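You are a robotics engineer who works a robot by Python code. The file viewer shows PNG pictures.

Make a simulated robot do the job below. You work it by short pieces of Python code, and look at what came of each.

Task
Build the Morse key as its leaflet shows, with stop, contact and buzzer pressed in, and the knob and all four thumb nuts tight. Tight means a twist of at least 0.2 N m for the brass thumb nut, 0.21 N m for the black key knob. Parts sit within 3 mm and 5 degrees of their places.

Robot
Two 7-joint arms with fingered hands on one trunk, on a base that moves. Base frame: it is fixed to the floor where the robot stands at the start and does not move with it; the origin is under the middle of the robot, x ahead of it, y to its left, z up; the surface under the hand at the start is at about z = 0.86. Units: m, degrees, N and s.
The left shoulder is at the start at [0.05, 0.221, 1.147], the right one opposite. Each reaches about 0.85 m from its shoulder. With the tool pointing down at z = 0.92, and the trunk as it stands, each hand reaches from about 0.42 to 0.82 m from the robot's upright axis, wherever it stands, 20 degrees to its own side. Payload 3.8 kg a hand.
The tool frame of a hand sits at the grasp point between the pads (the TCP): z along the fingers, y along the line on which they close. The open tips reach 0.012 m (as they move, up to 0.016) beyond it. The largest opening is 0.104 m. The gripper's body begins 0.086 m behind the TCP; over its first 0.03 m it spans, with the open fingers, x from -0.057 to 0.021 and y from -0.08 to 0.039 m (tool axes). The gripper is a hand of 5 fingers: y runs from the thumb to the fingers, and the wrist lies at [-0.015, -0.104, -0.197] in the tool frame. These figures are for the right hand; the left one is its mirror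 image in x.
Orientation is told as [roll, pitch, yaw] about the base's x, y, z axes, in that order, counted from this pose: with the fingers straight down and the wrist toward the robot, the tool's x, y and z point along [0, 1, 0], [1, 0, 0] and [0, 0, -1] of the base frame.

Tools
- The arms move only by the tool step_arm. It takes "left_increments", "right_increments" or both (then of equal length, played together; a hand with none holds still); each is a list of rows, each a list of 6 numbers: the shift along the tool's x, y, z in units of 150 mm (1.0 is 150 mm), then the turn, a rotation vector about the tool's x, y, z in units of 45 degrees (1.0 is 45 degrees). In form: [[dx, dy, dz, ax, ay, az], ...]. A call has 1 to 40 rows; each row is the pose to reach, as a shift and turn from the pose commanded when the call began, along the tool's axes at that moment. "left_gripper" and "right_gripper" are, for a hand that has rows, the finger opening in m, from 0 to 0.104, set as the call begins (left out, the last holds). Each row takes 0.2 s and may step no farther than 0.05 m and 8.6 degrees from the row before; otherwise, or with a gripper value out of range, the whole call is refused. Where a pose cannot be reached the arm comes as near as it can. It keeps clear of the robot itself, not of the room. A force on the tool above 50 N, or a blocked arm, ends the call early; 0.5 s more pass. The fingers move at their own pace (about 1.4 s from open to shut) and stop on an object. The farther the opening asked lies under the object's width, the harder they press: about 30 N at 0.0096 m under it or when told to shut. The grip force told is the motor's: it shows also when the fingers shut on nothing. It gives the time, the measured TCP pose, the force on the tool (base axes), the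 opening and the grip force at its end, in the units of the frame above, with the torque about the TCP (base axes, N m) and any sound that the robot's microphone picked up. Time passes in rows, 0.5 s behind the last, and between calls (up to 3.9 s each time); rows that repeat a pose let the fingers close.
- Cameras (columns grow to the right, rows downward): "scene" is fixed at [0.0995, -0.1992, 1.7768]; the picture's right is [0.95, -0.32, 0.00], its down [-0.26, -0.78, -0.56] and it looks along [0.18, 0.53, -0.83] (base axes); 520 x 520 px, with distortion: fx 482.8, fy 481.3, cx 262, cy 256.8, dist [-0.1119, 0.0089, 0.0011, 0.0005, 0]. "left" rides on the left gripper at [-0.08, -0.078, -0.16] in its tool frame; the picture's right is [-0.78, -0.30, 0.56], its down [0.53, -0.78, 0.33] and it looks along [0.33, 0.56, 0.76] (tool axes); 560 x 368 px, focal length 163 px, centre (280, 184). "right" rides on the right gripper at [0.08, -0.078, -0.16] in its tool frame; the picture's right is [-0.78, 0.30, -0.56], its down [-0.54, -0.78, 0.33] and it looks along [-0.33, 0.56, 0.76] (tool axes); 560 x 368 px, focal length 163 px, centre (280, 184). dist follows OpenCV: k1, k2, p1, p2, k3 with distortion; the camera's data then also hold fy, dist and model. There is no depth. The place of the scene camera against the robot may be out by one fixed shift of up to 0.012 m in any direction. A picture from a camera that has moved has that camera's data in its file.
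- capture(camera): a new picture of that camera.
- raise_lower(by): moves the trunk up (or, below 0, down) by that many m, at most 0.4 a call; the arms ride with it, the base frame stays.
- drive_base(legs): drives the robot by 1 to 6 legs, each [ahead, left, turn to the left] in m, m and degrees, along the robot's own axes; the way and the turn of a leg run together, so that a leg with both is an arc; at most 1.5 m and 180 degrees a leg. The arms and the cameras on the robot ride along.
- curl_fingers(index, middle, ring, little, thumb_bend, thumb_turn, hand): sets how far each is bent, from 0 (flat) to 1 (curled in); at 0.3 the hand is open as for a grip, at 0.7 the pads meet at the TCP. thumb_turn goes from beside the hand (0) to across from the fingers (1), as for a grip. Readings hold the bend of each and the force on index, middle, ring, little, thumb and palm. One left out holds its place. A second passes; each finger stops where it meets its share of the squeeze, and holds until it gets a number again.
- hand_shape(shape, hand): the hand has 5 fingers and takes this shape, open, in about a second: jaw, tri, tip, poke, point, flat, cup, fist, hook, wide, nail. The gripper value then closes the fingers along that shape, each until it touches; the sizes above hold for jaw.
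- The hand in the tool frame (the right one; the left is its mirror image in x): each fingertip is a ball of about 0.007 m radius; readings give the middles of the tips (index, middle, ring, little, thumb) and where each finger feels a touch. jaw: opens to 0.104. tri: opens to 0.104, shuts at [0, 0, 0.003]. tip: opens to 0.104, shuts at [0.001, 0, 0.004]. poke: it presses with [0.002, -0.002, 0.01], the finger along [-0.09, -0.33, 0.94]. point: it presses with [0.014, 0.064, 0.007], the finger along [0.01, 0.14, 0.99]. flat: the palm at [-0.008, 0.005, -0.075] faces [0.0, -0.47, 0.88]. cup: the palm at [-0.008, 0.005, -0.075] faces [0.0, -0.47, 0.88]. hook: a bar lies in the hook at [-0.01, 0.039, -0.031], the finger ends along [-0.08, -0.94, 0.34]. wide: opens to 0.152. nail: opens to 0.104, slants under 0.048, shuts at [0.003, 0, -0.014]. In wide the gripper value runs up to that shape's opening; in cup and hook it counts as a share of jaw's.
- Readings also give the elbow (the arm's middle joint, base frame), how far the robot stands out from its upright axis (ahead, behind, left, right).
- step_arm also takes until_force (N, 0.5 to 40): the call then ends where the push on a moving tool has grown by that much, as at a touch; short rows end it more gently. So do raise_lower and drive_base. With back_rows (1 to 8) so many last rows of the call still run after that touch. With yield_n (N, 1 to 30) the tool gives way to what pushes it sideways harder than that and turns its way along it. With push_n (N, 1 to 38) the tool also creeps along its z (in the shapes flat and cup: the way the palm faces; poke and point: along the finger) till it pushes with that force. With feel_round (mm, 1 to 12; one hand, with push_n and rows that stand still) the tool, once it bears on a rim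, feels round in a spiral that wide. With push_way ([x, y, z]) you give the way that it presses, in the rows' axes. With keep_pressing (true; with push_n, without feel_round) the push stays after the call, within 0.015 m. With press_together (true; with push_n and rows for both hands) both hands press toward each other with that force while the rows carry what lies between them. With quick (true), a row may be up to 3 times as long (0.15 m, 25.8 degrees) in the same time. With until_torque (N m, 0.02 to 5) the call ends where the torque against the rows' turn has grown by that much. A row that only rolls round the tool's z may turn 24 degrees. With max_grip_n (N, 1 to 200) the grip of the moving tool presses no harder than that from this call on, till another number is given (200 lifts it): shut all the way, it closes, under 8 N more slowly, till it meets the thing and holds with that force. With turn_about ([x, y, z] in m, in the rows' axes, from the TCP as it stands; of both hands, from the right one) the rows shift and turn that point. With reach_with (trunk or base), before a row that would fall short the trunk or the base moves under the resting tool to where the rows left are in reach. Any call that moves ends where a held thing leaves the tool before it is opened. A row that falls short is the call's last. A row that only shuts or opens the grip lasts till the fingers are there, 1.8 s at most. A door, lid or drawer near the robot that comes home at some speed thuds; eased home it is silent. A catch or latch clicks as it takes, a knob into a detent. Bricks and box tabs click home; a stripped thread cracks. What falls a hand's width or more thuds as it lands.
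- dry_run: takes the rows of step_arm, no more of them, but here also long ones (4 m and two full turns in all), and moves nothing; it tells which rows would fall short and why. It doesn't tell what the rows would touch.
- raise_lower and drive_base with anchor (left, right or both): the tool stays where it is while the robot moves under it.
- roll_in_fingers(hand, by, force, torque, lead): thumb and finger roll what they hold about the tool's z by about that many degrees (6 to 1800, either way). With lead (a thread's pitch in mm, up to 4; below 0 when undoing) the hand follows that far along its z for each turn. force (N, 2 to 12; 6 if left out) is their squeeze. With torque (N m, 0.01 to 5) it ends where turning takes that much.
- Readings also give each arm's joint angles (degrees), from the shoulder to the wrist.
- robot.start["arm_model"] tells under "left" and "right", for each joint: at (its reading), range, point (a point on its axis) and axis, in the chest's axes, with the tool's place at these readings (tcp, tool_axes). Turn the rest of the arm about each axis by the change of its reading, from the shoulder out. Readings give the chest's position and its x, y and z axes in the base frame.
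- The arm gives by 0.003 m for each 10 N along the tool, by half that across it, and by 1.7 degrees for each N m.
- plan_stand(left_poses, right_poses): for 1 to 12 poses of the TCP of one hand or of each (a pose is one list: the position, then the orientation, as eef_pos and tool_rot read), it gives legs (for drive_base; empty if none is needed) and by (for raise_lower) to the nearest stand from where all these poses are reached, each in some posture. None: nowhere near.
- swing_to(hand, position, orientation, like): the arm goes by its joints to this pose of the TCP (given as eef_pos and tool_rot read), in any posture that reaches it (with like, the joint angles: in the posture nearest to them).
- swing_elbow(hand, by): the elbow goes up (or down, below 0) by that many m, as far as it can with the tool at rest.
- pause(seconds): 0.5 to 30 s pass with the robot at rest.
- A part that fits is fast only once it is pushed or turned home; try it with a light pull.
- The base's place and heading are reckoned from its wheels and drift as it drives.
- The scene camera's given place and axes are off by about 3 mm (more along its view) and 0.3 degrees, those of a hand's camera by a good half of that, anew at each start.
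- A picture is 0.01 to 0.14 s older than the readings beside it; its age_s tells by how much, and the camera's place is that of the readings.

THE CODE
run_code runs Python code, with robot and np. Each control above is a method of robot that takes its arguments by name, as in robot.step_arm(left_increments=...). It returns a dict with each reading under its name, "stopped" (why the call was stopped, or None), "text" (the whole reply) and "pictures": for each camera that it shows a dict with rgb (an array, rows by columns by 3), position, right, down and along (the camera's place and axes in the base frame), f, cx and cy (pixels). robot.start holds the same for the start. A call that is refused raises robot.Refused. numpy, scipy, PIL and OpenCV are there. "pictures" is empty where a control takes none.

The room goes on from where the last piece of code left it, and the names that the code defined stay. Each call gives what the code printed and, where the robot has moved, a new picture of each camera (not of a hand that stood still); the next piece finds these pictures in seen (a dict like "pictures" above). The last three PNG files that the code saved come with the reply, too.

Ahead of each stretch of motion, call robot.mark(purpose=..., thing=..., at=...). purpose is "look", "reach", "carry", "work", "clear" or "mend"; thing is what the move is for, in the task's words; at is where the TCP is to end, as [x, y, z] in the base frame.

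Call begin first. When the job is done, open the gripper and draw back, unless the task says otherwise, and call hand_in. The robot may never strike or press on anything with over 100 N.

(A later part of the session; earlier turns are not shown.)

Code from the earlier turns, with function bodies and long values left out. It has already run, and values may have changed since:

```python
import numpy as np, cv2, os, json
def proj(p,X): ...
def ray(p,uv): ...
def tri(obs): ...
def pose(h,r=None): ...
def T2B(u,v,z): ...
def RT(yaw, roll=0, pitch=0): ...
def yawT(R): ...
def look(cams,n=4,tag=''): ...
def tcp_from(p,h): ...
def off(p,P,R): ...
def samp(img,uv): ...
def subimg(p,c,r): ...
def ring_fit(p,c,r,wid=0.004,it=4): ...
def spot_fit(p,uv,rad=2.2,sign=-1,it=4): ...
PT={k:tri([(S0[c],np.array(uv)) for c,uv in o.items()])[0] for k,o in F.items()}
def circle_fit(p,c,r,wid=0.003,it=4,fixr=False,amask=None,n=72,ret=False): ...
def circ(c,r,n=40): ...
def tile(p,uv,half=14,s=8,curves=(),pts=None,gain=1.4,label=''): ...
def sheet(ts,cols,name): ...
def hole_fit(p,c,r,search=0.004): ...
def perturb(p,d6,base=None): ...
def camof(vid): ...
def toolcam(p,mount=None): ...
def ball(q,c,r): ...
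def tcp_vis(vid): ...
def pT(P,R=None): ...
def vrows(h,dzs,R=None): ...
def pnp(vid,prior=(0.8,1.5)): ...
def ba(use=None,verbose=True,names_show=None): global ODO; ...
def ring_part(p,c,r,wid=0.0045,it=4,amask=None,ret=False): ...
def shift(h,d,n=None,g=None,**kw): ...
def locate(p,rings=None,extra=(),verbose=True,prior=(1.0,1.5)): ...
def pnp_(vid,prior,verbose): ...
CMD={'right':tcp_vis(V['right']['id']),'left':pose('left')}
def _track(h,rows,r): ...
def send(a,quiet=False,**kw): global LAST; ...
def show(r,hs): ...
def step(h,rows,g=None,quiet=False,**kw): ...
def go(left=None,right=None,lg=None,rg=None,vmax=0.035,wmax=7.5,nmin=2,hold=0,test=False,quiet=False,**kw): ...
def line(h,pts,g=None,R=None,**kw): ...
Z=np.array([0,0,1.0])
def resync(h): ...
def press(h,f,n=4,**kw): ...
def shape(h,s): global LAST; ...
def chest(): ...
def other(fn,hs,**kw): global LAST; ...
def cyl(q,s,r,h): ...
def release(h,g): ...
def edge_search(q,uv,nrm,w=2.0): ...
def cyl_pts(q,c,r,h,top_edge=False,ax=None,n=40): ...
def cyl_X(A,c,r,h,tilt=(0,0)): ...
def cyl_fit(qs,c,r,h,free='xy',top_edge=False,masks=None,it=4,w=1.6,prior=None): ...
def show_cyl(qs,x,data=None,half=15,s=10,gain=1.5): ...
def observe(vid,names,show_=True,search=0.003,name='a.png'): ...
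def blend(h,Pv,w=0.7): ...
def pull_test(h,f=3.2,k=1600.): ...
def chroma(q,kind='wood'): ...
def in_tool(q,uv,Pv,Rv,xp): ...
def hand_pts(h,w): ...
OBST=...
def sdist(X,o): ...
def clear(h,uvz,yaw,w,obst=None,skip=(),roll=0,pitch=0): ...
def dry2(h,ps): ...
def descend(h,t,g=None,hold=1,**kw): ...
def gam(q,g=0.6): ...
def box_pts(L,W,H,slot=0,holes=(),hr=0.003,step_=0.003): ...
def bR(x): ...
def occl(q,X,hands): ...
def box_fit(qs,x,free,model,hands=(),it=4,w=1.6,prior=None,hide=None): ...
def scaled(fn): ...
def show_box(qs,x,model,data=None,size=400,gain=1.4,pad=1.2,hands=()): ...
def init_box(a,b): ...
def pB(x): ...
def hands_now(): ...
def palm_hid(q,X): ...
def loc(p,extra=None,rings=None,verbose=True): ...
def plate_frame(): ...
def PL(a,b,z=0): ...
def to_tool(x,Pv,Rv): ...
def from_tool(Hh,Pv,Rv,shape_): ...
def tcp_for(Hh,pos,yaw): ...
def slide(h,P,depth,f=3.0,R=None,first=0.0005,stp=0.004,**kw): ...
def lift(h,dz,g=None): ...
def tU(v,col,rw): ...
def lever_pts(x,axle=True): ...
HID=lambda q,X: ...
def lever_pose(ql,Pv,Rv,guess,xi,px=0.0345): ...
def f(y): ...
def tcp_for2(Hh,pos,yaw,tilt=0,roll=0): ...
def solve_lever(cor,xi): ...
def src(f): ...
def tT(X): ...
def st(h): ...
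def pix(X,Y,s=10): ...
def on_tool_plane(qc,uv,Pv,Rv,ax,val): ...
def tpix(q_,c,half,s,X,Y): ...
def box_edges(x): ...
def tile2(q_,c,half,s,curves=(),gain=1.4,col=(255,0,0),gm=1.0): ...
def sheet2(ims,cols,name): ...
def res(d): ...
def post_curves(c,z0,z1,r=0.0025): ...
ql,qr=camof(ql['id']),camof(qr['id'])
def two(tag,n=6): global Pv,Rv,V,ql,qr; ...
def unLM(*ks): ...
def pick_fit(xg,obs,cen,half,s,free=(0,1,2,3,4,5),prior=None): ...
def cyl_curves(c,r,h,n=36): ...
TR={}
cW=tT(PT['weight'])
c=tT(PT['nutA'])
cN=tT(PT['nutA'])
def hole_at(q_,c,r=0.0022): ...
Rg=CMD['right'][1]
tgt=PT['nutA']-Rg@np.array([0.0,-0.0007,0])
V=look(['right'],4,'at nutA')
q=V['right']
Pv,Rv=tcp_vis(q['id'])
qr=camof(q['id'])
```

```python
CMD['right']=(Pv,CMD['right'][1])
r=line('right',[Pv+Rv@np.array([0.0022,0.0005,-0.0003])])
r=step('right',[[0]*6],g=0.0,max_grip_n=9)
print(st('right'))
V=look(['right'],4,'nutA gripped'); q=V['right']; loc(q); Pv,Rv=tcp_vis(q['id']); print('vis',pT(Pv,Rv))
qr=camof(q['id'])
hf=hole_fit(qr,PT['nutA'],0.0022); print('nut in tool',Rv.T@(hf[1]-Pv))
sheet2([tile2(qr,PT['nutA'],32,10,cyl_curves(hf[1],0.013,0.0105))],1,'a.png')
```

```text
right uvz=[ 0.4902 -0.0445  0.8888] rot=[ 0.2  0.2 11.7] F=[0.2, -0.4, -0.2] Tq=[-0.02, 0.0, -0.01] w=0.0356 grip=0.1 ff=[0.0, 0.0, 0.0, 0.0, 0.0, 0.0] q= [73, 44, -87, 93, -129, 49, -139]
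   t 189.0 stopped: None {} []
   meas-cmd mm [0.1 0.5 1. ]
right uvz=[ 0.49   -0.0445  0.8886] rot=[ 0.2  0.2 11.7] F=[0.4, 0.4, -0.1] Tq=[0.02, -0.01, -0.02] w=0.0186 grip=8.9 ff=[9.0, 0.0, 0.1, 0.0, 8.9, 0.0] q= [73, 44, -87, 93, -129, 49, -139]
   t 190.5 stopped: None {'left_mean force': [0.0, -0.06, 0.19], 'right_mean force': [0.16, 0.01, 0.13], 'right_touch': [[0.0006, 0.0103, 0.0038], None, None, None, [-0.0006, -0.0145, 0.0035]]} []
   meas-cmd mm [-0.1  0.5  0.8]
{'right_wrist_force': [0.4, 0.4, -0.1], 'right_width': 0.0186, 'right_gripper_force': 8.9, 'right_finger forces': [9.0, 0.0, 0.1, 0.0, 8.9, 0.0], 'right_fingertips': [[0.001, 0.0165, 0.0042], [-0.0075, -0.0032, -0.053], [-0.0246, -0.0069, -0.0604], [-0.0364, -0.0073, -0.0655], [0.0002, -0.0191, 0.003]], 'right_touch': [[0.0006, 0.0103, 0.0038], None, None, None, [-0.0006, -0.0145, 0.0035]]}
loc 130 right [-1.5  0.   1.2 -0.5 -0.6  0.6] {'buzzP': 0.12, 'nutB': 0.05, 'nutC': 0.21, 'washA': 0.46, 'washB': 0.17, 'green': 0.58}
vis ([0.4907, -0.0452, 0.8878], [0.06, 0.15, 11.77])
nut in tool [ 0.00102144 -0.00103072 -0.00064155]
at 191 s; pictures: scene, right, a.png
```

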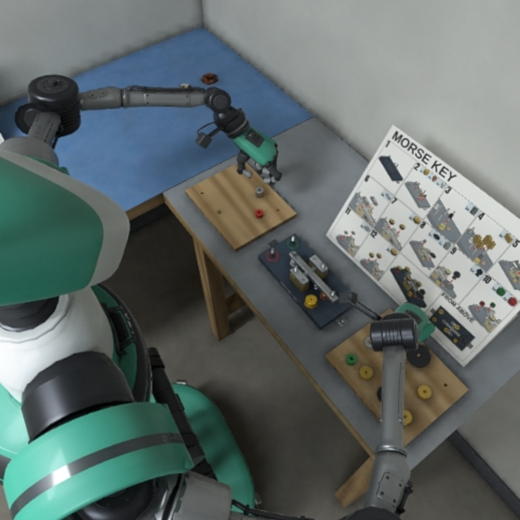

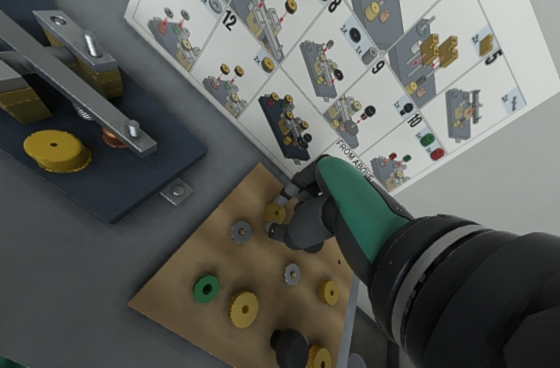

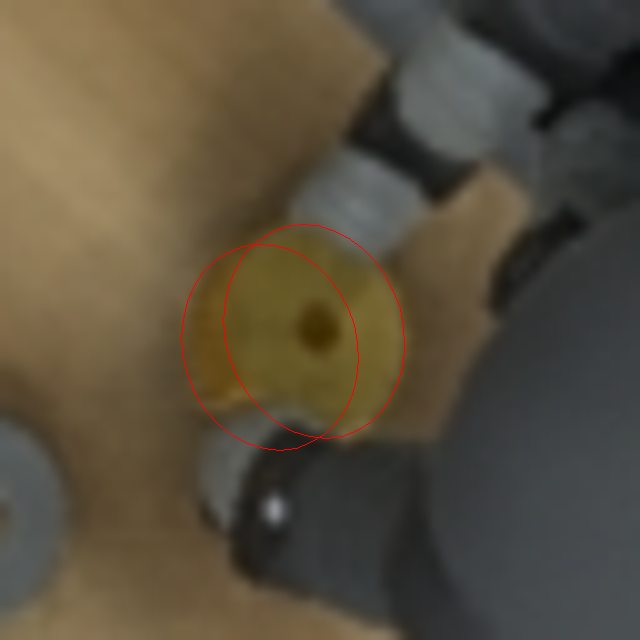

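```python
FRp=PL(0.026,-0.014); NLp=PL(-0.026,0.014)
nutT=Rv.T@(hf[1]-Pv)
Rp=RT(12)
hov=FRp.copy(); hov[2]=0.947; hov=hov-Rp@np.r_[nutT[:2],0]
robot.mark(purpose='carry',thing='brass thumb nut',at=list(hov-Z*0.006))
CMD['right']=(Pv,CMD['right'][1])
c=tT(Pv); ch=tT(hov)
r=go(right=[(T2B(c[0],c[1],0.93),Rp),(T2B(c[0],c[1]+0.02,0.975),Rp),(T2B(ch[0],ch[1]-0.02,0.978),Rp),(hov,Rp)],vmax=0.03,hold=1)
print(st('right'))
two('nutA over FR')
Pv,Rv=tcp_vis(V['right']['id']); print('vis',pT(Pv,Rv))
c=Pv+Rv@nutT
hf=hole_fit(qr,c,0.0022); print('nut in tool',Rv.T@(hf[1]-Pv), tT(hf[1]), tT(FRp))
pc=post_curves(FRp,0.9138,0.9285)
sheet2([tile2(qr,c,32,10,cyl_curves(hf[1],0.013,0.0105)+pc),tile2(ql,c,32,10,cyl_curves(hf[1],0.013,0.0105)+pc),tile2(qr,c,32,10,gain=1.6),tile2(ql,c,32,10,gain=1.6)],2,'a.png')
```

```text
right uvz=[0.4723 0.1569 0.9489] rot=[ 0.2  0.2 11.7] F=[1.0, 0.2, 0.6] Tq=[-0.01, 0.01, -0.02] w=0.0189 grip=9.3 ff=[9.4, 0.0, 0.0, 0.0, 9.4, 0.0] q= [79, 18, -88, 91, -135, 68, -119]
   t 193.5 stopped: None {'right_touch': [[0.0008, 0.0118, 0.0043], None, None, None, [0.0009, -0.0137, 0.0034]]} []
   meas-cmd mm [1.3 0.1 1.9]
{'right_wrist_force': [1.0, 0.2, 0.6], 'right_width': 0.0189, 'right_gripper_force': 9.3, 'right_finger forces': [9.4, 0.0, 0.0, 0.0, 9.4, 0.0], 'right_fingertips': [[0.001, 0.0165, 0.0042], [-0.0081, -0.0022, -0.0578], [-0.0253, -0.0046, -0.0644], [-0.0369, -0.0055, -0.0702], [0.0013, -0.019, 0.0025]], 'right_touch': [[0.0008, 0.0118, 0.0043], None, None, None, [0.0009, -0.0137, 0.0034]]}
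loc 131 left [1.3 0.3 1.1 0.4 0.2 1.3] {'ring_green': 0.09, 'ring_red': 0.06, 'red': 0.23, 'weight': 0.21, 'buzzP': 0.05}
loc 132 right [ 1.  -0.4  1.7 -0.  -2.4  0.2] {'ring_green': 0.1, 'ring_red': 0.01, 'red': 0.1, 'weight': 0.54, 'buzzP': 0.18, 'nutB': 0.13, 'washA': 0.37, 'washB': 0.07, 'green': 0.64}
vis ([0.4711, 0.1569, 0.9481], [0.01, 0.12, 11.82])
nut in tool [ 0.0011848  -0.00079946 -0.00064202] [0.47004833 0.15793426 0.94878674] [0.46977034 0.15765443 0.87870703]
at 194 s; pictures: scene, right, a.png
```

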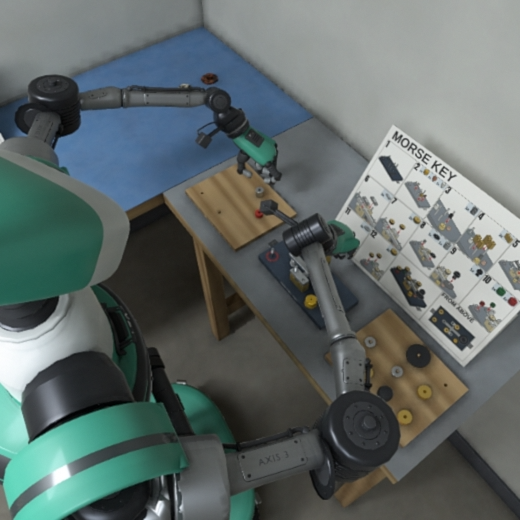

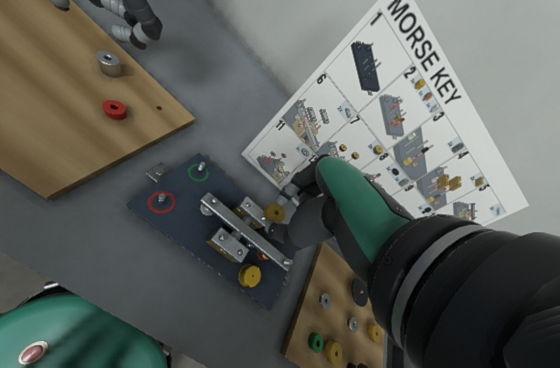

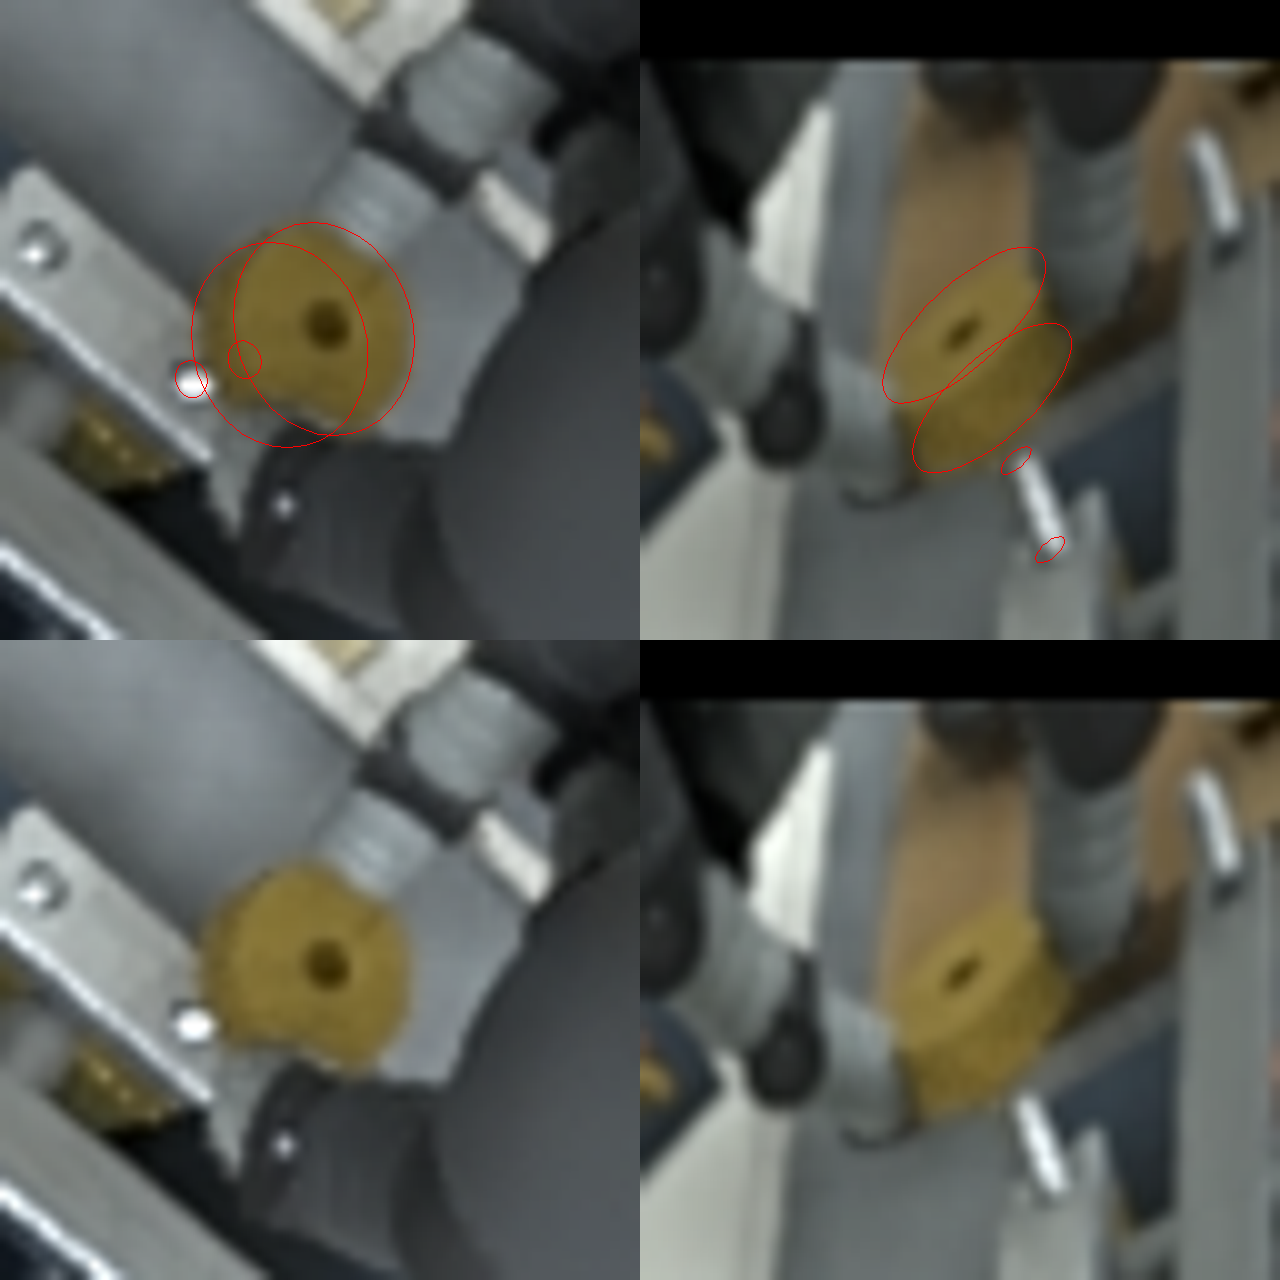

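```python
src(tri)
def nut_tri(c,r=0.0022):
    a_=hole_fit(qr,c,r); b_=hole_fit(ql,c,r)
    A=np.zeros((3,3)); b=np.zeros(3)
    for q_,uv,w_ in ((qr,a_[0],1.0),(ql,b_[0],0.5)):
        d=np.ravel(ray(q_,uv)); d=d/np.linalg.norm(d); M=w_*(np.eye(3)-np.outer(d,d)); A+=M; b+=M@np.array(q_['position'])
    X=np.linalg.solve(A,b)
    print('tri',np.round(tT(X),4),'res',np.round(np.ravel(proj(qr,X))-a_[0],2),np.round(np.ravel(proj(ql,X))-b_[0],2))
    return X
X=nut_tri(hf[1]); print(Rv.T@(X-Pv))
o=cyl_fit([qr,ql],X,0.013,0.0105,free='xyzabh',top_edge=True,w=1.2); print(o[0], tT(o[0][:3]), np.degrees(o[0][5:7]))
```

```text
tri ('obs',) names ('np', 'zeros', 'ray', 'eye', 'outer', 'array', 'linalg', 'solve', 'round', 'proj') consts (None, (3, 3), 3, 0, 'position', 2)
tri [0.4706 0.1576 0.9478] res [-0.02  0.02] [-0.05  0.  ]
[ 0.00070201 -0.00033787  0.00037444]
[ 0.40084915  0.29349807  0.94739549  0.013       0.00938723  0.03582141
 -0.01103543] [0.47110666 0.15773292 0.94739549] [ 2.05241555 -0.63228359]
at 194 s; pictures: none, as the robot has not moved
```

```python
nutT=Rv.T@(X-Pv)
dxy=FRp-(0.7*X+0.3*hf[1]); dxy[2]=0
CMD['right']=(Pv,CMD['right'][1])
r=slide('right',Pv+dxy,0.018,f=2.5,stp=0.003)
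print(st('right'))
two('nutA on FR')
Pv,Rv=tcp_vis(V['right']['id']); print('vis',pT(Pv,Rv))
X=nut_tri(Pv+Rv@nutT); print(Rv.T@(X-Pv))
sheet2([tile2(qr,X,32,10,cyl_curves(X,0.013,0.0105)+pc),tile2(ql,X,32,10,cyl_curves(X,0.013,0.0105)+pc),tile2(qr,X,32,10,gain=1.6),tile2(ql,X,32,10,gain=1.6)],2,'a.png')
```

```text
right uvz=[0.4717 0.1584 0.9327] rot=[ 0.2  0.2 11.7] F=[-0.4, -1.3, -0.4] Tq=[0.02, -0.02, 0.02] w=0.0189 grip=9.1 ff=[8.2, 0.0, 0.0, 0.0, 9.6, 0.0] q= [78, 17, -89, 90, -137, 66, -118]
   t 195.7 stopped: stopped in row 7 (right hand): the force on the tool changed by as much as was asked; the commanded pose now lies on the row's line, as far along as the tool got {'right_touch': [[0.0004, 0.0107, 0.0044], None, None, None, [0.0005, -0.0142, 0.0023]]} []
   meas-cmd mm [1.3 1.5 0. ]
{'right_wrist_force': [-0.4, -1.3, -0.4], 'right_width': 0.0189, 'right_gripper_force': 9.1, 'right_finger forces': [8.2, 0.0, 0.0, 0.0, 9.6, 0.0], 'right_fingertips': [[-0.0003, 0.0148, 0.0042], [-0.0081, -0.0022, -0.0578], [-0.0253, -0.0046, -0.0644], [-0.0369, -0.0055, -0.0702], [-0.0004, -0.0184, 0.0035]], 'right_touch': [[0.0004, 0.0107, 0.0044], None, None, None, [0.0005, -0.0142, 0.0023]]}
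loc 133 left [1.2 0.4 1.  0.4 0.3 1.6] {'ring_green': 0.03, 'ring_red': 0.01, 'red': 0.11, 'weight': 0.17, 'buzzP': 0.05}
loc 134 right [-0.2 -0.9 -0.3 -0.1 -2.4  0.9] {'ring_green': 0.04, 'ring_red': 0.1, 'red': 0.16, 'weight': 0.44, 'buzzP': 0.41, 'washA': 0.17, 'washB': 0.27, 'green': 0.18}
vis ([0.4711, 0.1571, 0.9321], [-0.01, 0.16, 11.78])
tri [0.4701 0.157  0.9316] res [ 0.04 -0.04] [0.09 0.  ]
[ 0.00002174 -0.00094548  0.00048731]
at 196 s; pictures: scene, right, a.png
```

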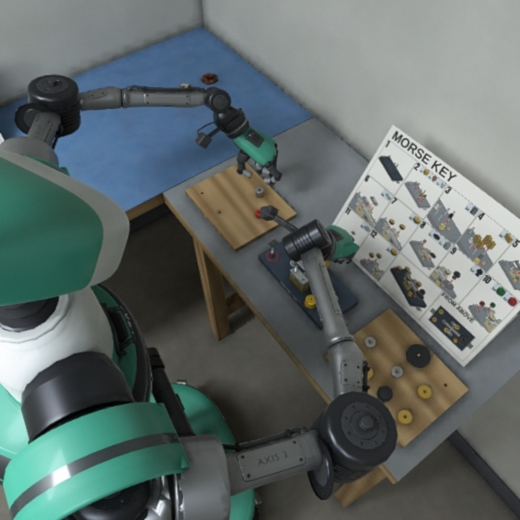

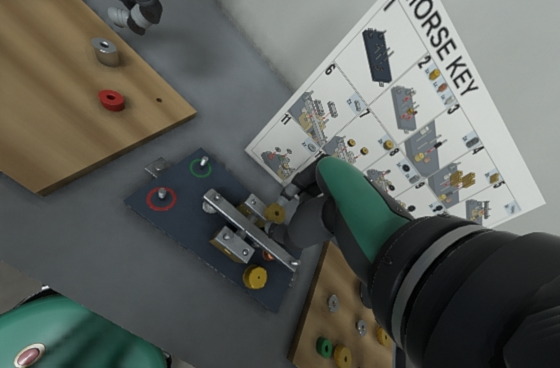

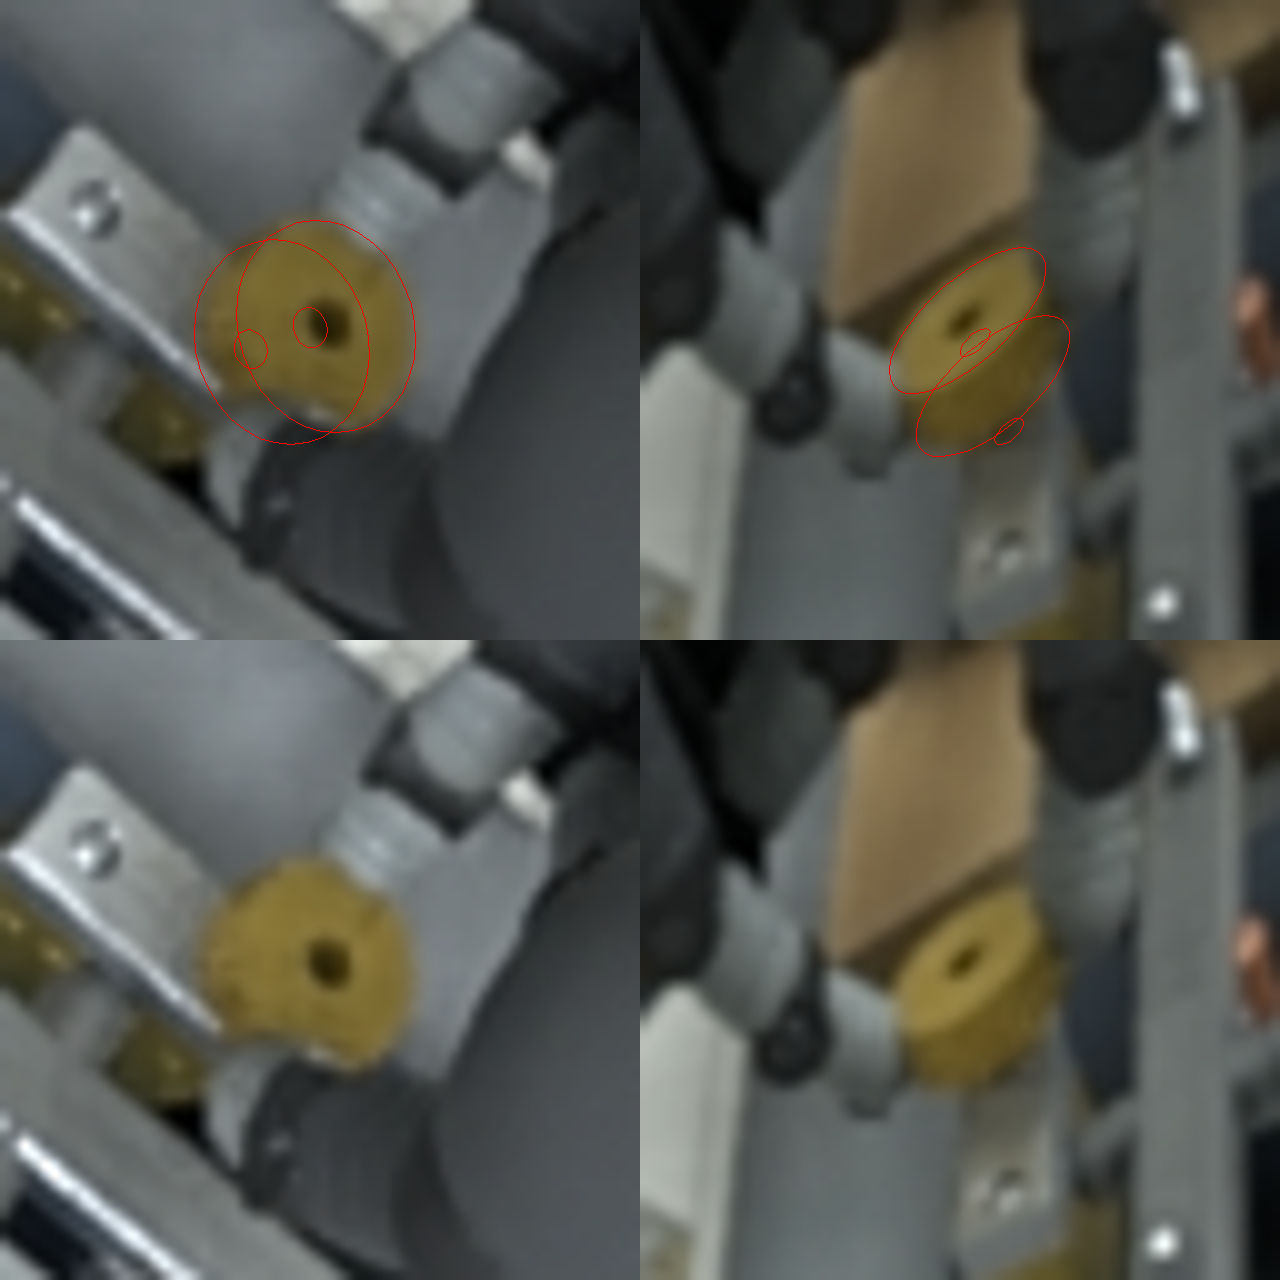

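```python
robot.mark(purpose='work',thing='brass thumb nut',at=list(Pv-Z*0.004))
r=press('right',2.5,n=3)
print(pT(*pose('right')))
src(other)
r=other(robot.roll_in_fingers,['right'],hand='right',by=360,force=7,torque=0.26,lead=1.0)
print(r['text'])
```

```text
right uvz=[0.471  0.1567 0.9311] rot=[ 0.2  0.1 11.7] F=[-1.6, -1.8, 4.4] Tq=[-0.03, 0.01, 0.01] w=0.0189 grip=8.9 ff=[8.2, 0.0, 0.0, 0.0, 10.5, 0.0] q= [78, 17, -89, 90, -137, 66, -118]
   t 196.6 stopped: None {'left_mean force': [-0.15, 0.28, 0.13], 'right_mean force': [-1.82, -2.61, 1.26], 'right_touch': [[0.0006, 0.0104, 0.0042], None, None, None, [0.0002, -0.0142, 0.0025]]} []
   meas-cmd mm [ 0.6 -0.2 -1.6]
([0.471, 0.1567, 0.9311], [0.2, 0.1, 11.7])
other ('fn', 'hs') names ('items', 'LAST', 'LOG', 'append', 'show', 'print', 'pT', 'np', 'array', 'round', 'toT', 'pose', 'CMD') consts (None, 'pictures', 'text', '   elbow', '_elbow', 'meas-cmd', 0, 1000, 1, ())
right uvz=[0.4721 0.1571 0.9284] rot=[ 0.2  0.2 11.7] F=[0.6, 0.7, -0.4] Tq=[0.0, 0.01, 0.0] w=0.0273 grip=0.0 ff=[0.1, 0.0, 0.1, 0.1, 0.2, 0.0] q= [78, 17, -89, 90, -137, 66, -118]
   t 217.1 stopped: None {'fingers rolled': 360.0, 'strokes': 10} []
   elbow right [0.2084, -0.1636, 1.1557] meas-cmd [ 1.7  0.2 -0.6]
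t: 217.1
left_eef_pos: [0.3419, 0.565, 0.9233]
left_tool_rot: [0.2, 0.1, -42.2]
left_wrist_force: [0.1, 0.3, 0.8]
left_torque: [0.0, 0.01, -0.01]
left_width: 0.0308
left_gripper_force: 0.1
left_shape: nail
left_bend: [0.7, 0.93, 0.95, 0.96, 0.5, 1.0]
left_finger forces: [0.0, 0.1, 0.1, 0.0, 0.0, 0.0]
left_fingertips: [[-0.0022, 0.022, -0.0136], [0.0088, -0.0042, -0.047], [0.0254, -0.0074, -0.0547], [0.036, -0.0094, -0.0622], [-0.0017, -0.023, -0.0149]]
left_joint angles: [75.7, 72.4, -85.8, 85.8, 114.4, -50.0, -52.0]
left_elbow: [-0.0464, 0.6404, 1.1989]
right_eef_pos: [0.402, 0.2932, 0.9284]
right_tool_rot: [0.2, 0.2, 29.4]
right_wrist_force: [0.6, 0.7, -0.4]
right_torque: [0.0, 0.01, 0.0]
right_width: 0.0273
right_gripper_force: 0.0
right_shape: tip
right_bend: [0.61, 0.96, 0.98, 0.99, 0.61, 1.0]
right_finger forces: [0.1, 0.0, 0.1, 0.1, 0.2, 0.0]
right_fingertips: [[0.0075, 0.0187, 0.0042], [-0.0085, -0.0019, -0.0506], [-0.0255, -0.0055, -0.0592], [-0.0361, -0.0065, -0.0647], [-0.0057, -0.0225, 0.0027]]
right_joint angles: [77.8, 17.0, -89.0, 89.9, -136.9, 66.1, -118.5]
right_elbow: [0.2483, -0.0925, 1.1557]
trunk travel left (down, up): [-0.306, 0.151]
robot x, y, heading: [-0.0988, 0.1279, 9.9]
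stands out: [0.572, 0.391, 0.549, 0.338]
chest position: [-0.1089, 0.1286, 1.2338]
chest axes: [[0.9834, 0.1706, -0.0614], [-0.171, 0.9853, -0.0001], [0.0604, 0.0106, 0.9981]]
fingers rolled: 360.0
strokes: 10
at 217 s; pictures: scene, right
```

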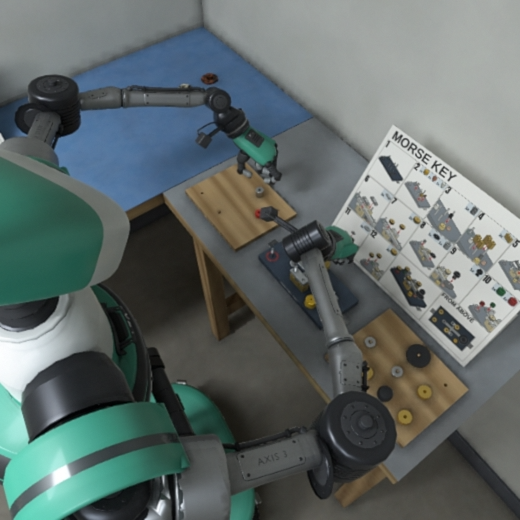

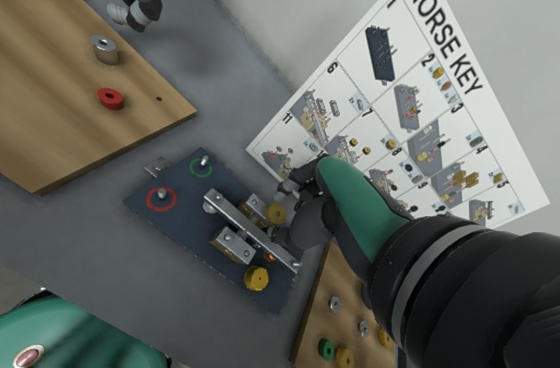

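```python
two('nutA after 1 turn',8)
Pv,Rv=tcp_vis(V['right']['id']); print('vis',pT(Pv,Rv))
c=FRp.copy(); c[2]=0.9300
X=nut_tri(c); print(Rv.T@(X-Pv))
o=cyl_fit([qr,ql],X,0.013,0.0100,free='xyzab',top_edge=True,w=1.2); print(tT(o[0][:3]), np.degrees(o[0][5:7]))
sheet2([tile2(qr,X,32,10,cyl_curves(X,0.013,0.0105)+pc),tile2(ql,X,32,10,cyl_curves(X,0.013,0.0105)+pc),tile2(qr,X,32,10,gain=1.6),tile2(ql,X,32,10,gain=1.6)],2,'a.png')
```

```text
loc 135 left [1.3 0.3 1.  0.3 0.2 1.2] {'ring_green': 0.04, 'ring_red': 0.02, 'red': 0.25, 'weight': 0.19, 'buzzP': 0.06}
loc 136 right [ 0.1 -1.  -0.2 -0.3 -1.9  0.2] {'ring_green': 0.04, 'ring_red': 0.09, 'red': 0.2, 'weight': 0.62, 'buzzP': 0.21, 'washA': 0.6, 'washB': 0.35, 'green': 0.15}
vis ([0.4718, 0.1577, 0.9285], [0.05, 0.13, 11.76])
tri [0.4705 0.1561 0.9303] res [-0.14  0.15] [-0.31 -0.01]
[-0.00125602 -0.00155833 -0.00180818]
[0.47022342 0.15730102 0.93058109] [-0.1116336  -0.46004547]
at 217 s; pictures: a.png
```

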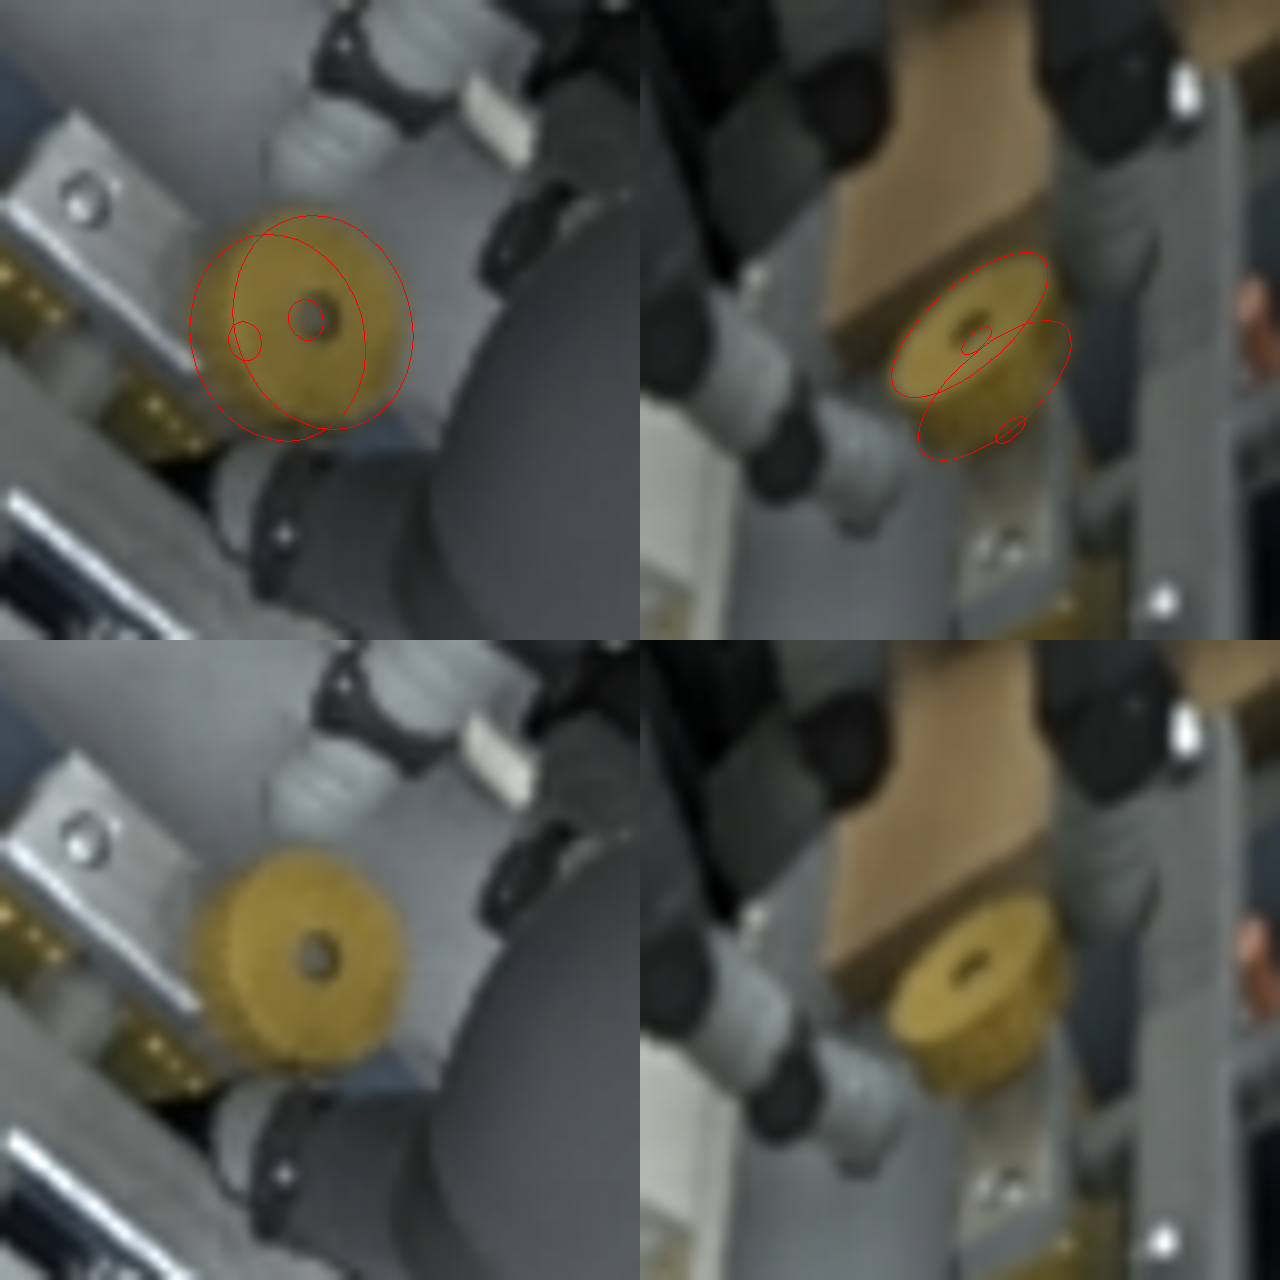

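```python
r=other(robot.roll_in_fingers,['right'],hand='right',by=1440,force=8,torque=0.28,lead=1.0)
print('\n'.join(r['text'].split('\n')[-6:]))
two('nutA more',8)
Pv,Rv=tcp_vis(V['right']['id']); print('vis',pT(Pv,Rv))
c=FRp.copy(); c[2]=0.928
o=cyl_fit([qr,ql],c,0.013,0.0100,free='xyzab',top_edge=True,w=1.4); X=o[0][:3]; print(tT(X), np.degrees(o[0][5:7]))
sheet2([tile2(qr,X,32,10,cyl_curves(X,0.013,0.0105)+pc),tile2(ql,X,32,10,cyl_curves(X,0.013,0.0105)+pc),tile2(qr,X,32,10,gain=1.6),tile2(ql,X,32,10,gain=1.6)],2,'a.png')
```

```text
right uvz=[0.472  0.1581 0.9257] rot=[ 0.2  0.2 11.7] F=[0.3, 0.0, 0.1] Tq=[0.0, -0.02, 0.02] w=0.0297 grip=0.0 ff=[0.1, 0.0, 0.0, 0.0, 0.0, 0.0] q= [78, 17, -89, 90, -137, 66, -118]
   t 278.6 stopped: None {'left_mean force': [0.21, 0.0, 0.24], 'right_mean force': [-0.65, -1.04, 0.12], 'fingers rolled': 1071.0, 'strokes': 30} []
   elbow right [0.213, -0.1619, 1.1536] meas-cmd [ 1.6  1.2 -3.3]
robot x, y, heading: [-0.0988, 0.128, 9.9]
stands out: [0.572, 0.391, 0.549, 0.338]
chest position: [-0.1089, 0.1286, 1.2338]
chest axes: [[0.9834, 0.1707, -0.0614], [-0.171, 0.9853, -0.0001], [0.0605, 0.0106, 0.9981]]
fingers rolled: 1071.0
strokes: 30
loc 137 left [1.3 0.3 1.1 0.2 0.1 1.4] {'ring_green': 0.03, 'ring_red': 0.02, 'red': 0.21, 'weight': 0.2, 'buzzP': 0.1}
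loc 138 right [-0.1 -1.5  0.4 -0.4 -1.3  1.2] {'ring_green': 0.04, 'ring_red': 0.08, 'red': 0.68, 'buzzP': 0.34, 'washB': 0.35, 'green': 0.3}
vis ([0.4719, 0.1578, 0.9258], [0.06, 0.16, 11.77])
[0.47022344 0.15731845 0.92792691] [-0.27532617 -0.80535203]
at 279 s; pictures: scene, a.png
```

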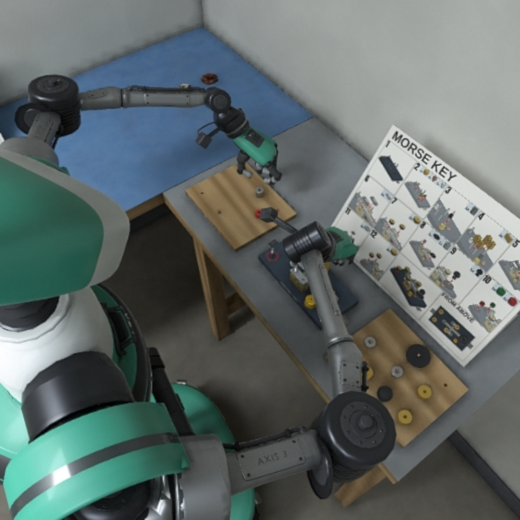

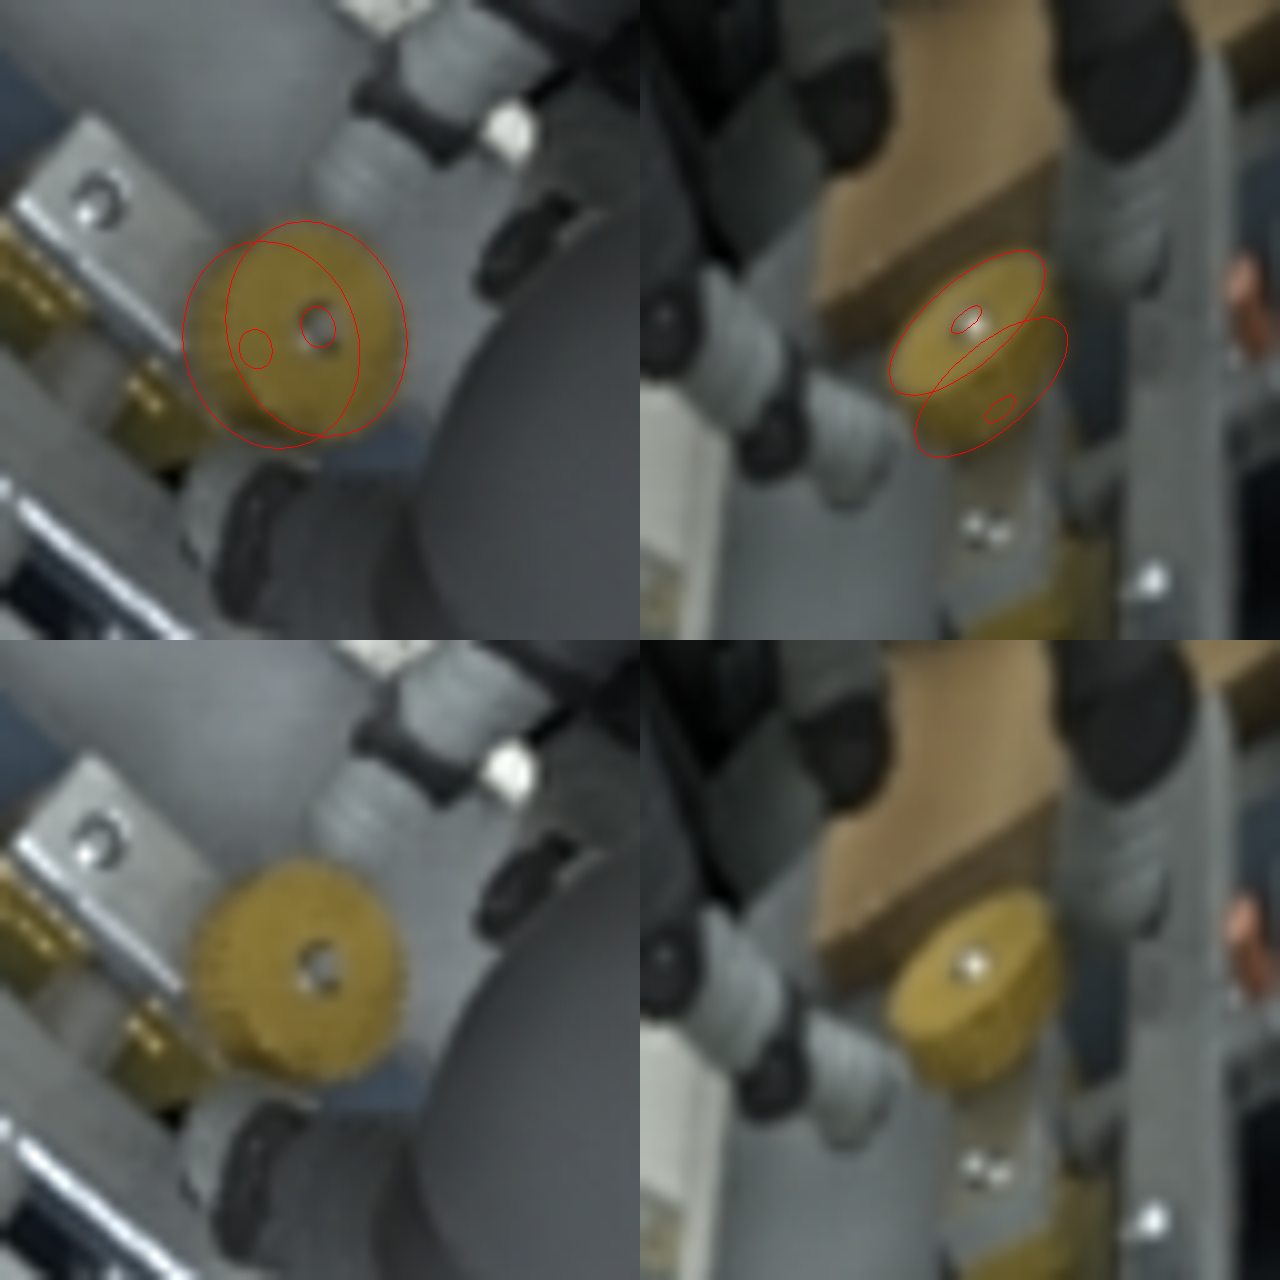

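```python
r=other(robot.roll_in_fingers,['right'],hand='right',by=720,force=8,torque=0.28,lead=0.9)
print('\n'.join(r['text'].split('\n')[-6:])); print({k:r[k] for k in r if k not in ('text','pictures') and not k.startswith(('left','right','chest'))})
def nut_state(p,z0,show_=True):
    global Pv,Rv,X
    two('nut',8)
    Pv,Rv=tcp_vis(V['right']['id']); print('vis',pT(Pv,Rv))
    c=p.copy(); c[2]=z0
    o=cyl_fit([qr,ql],c,0.013,0.0100,free='xyzab',top_edge=True,w=1.4); X=o[0][:3]; print('nut top',np.round(tT(X),4), np.degrees(o[0][5:7]), 'in tool',np.round(Rv.T@(X-Pv),4))
    if show_: sheet2([tile2(qr,X,32,10,cyl_curves(X,0.013,0.0105)),tile2(ql,X,32,10,cyl_curves(X,0.013,0.0105))],2,'a.png')
nut_state(FRp,0.9272)
```

```text
right uvz=[0.4686 0.1562 0.9232] rot=[  0.5   0.7 -57. ] F=[0.0, -0.5, 1.4] Tq=[0.01, 0.01, 0.01] w=0.0319 grip=0.0 ff=[0.0, 0.0, 0.1, 0.0, 0.0, 0.0] q= [84, -7, -96, 64, -128, 100, -59]
   t 341.6 stopped: None {'left_mean force': [0.11, 0.23, 0.07], 'right_mean force': [-1.17, -1.9, -0.31], 'fingers rolled': 534.0, 'strokes': 13} []
   elbow right [0.2352, -0.0455, 1.1762] meas-cmd [-1.8 -0.7 -5.8]
robot x, y, heading: [-0.0988, 0.1279, 9.9]
stands out: [0.572, 0.391, 0.549, 0.312]
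chest position: [-0.1094, 0.1296, 1.2329]
chest axes: [[0.9833, 0.1706, -0.0627], [-0.1709, 0.9853, -0.0001], [0.0617, 0.0109, 0.998]]
fingers rolled: 534.0
strokes: 13
{'stopped': None, 't': 341.6, 'trunk travel left (down, up)': [-0.306, 0.151], 'robot x, y, heading': [-0.0988, 0.1279, 9.9], 'stands out': [0.572, 0.391, 0.549, 0.312], 'fingers rolled': 534.0, 'strokes': 13}
loc 139 left [1.2 0.4 1.  0.6 0.4 1.4] {'ring_green': 0.08, 'ring_red': 0.02, 'red': 0.22, 'weight': 0.16, 'buzzP': 0.04}
loc 140 right [-2.7 -0.6  0.  -1.7 -1.9  0.8] {'ring_green': 0.04, 'ring_red': 0.08}
vis ([0.4694, 0.1567, 0.9231], [0.51, 0.58, -57.05])
nut top [0.4697 0.1578 0.9283] [ 0.90519401 -1.46329281] in tool [ 0.0009 -0.0008 -0.0052]
at 342 s; pictures: scene, right, a.png
```

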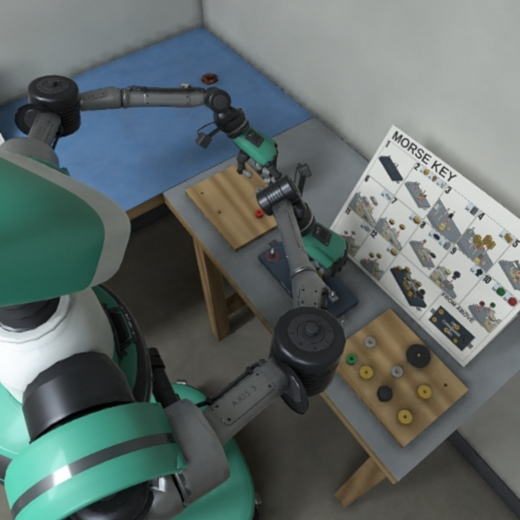

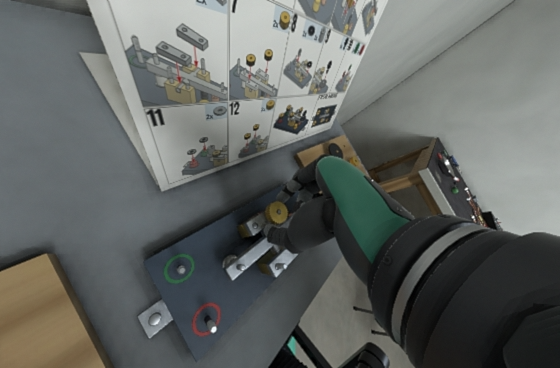

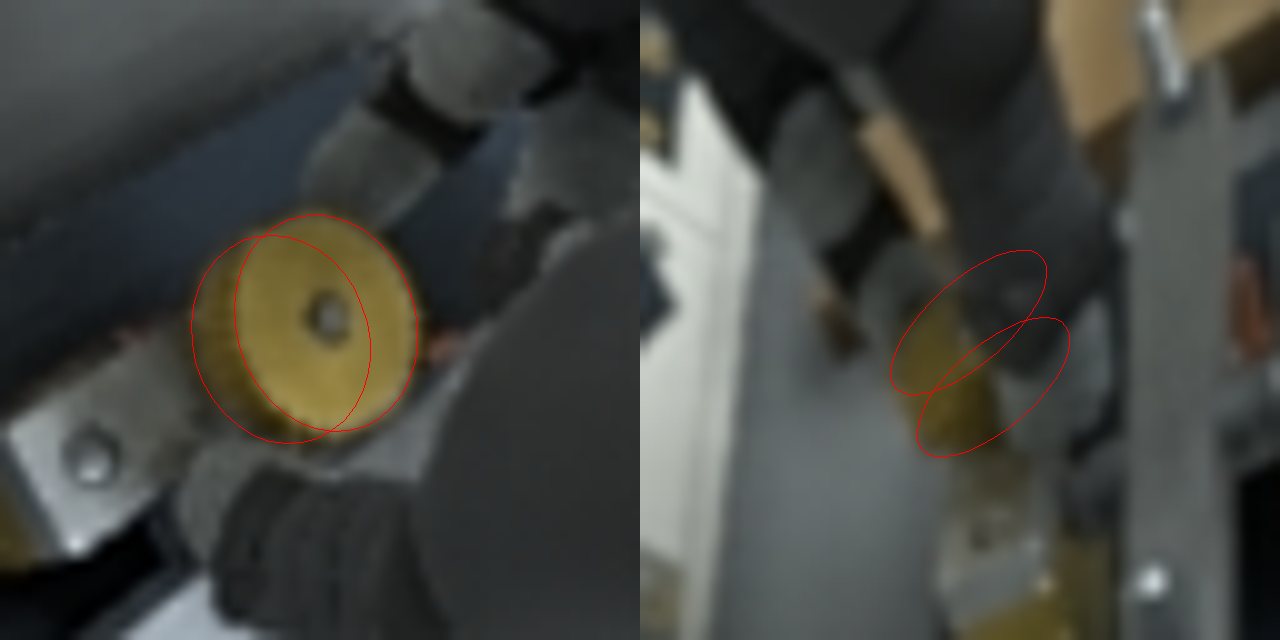

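```python
print(r['text'])
print(open('printed.txt').read()[-300:])
```

```text
t: 341.6
left_eef_pos: [0.3419, 0.565, 0.9233]
left_tool_rot: [0.2, 0.1, -42.3]
left_wrist_force: [-0.2, -0.5, 0.1]
left_mean force: [0.11, 0.23, 0.07]
left_torque: [-0.01, -0.04, 0.01]
left_width: 0.0308
left_gripper_force: 0.2
left_shape: nail
left_bend: [0.7, 0.93, 0.95, 0.96, 0.5, 1.0]
left_finger forces: [0.0, 0.0, 0.1, 0.1, 0.0, 0.0]
left_fingertips: [[-0.0022, 0.022, -0.0136], [0.0088, -0.0042, -0.047], [0.0254, -0.0074, -0.0547], [0.036, -0.0094, -0.0622], [-0.0017, -0.023, -0.0149]]
left_joint angles: [75.9, 72.6, -85.8, 86.0, 114.3, -50.2, -51.8]
left_elbow: [-0.0445, 0.6397, 1.1998]
right_eef_pos: [0.3989, 0.2913, 0.9232]
right_tool_rot: [0.5, 0.7, -39.3]
right_wrist_force: [0.0, -0.5, 1.4]
right_mean force: [-1.17, -1.9, -0.31]
right_torque: [0.01, 0.01, 0.01]
right_width: 0.0319
right_gripper_force: 0.0
right_shape: tip
right_bend: [0.58, 0.94, 0.95, 0.96, 0.58, 1.0]
right_finger forces: [0.0, 0.0, 0.1, 0.0, 0.0, 0.0]
right_fingertips: [[0.0002, 0.0219, 0.0034], [-0.0089, -0.0029, -0.0473], [-0.0255, -0.0063, -0.0563], [-0.0358, -0.0075, -0.0616], [0.0003, -0.0233, 0.0027]]
right_joint angles: [83.5, -6.6, -96.4, 64.4, -128.1, 100.0, -58.8]
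right_elbow: [0.2379, 0.0282, 1.1762]
trunk travel left (down, up): [-0.306, 0.151]
robot x, y, heading: [-0.0988, 0.1279, 9.9]
stands out: [0.572, 0.391, 0.549, 0.312]
chest position: [-0.1094, 0.1296, 1.2329]
chest axes: [[0.9833, 0.1706, -0.0627], [-0.1709, 0.9853, -0.0001], [0.0617, 0.0109, 0.998]]
fingers rolled: 534.0
strokes: 13
at 342 s; pictures: none, as the robot has not moved
```

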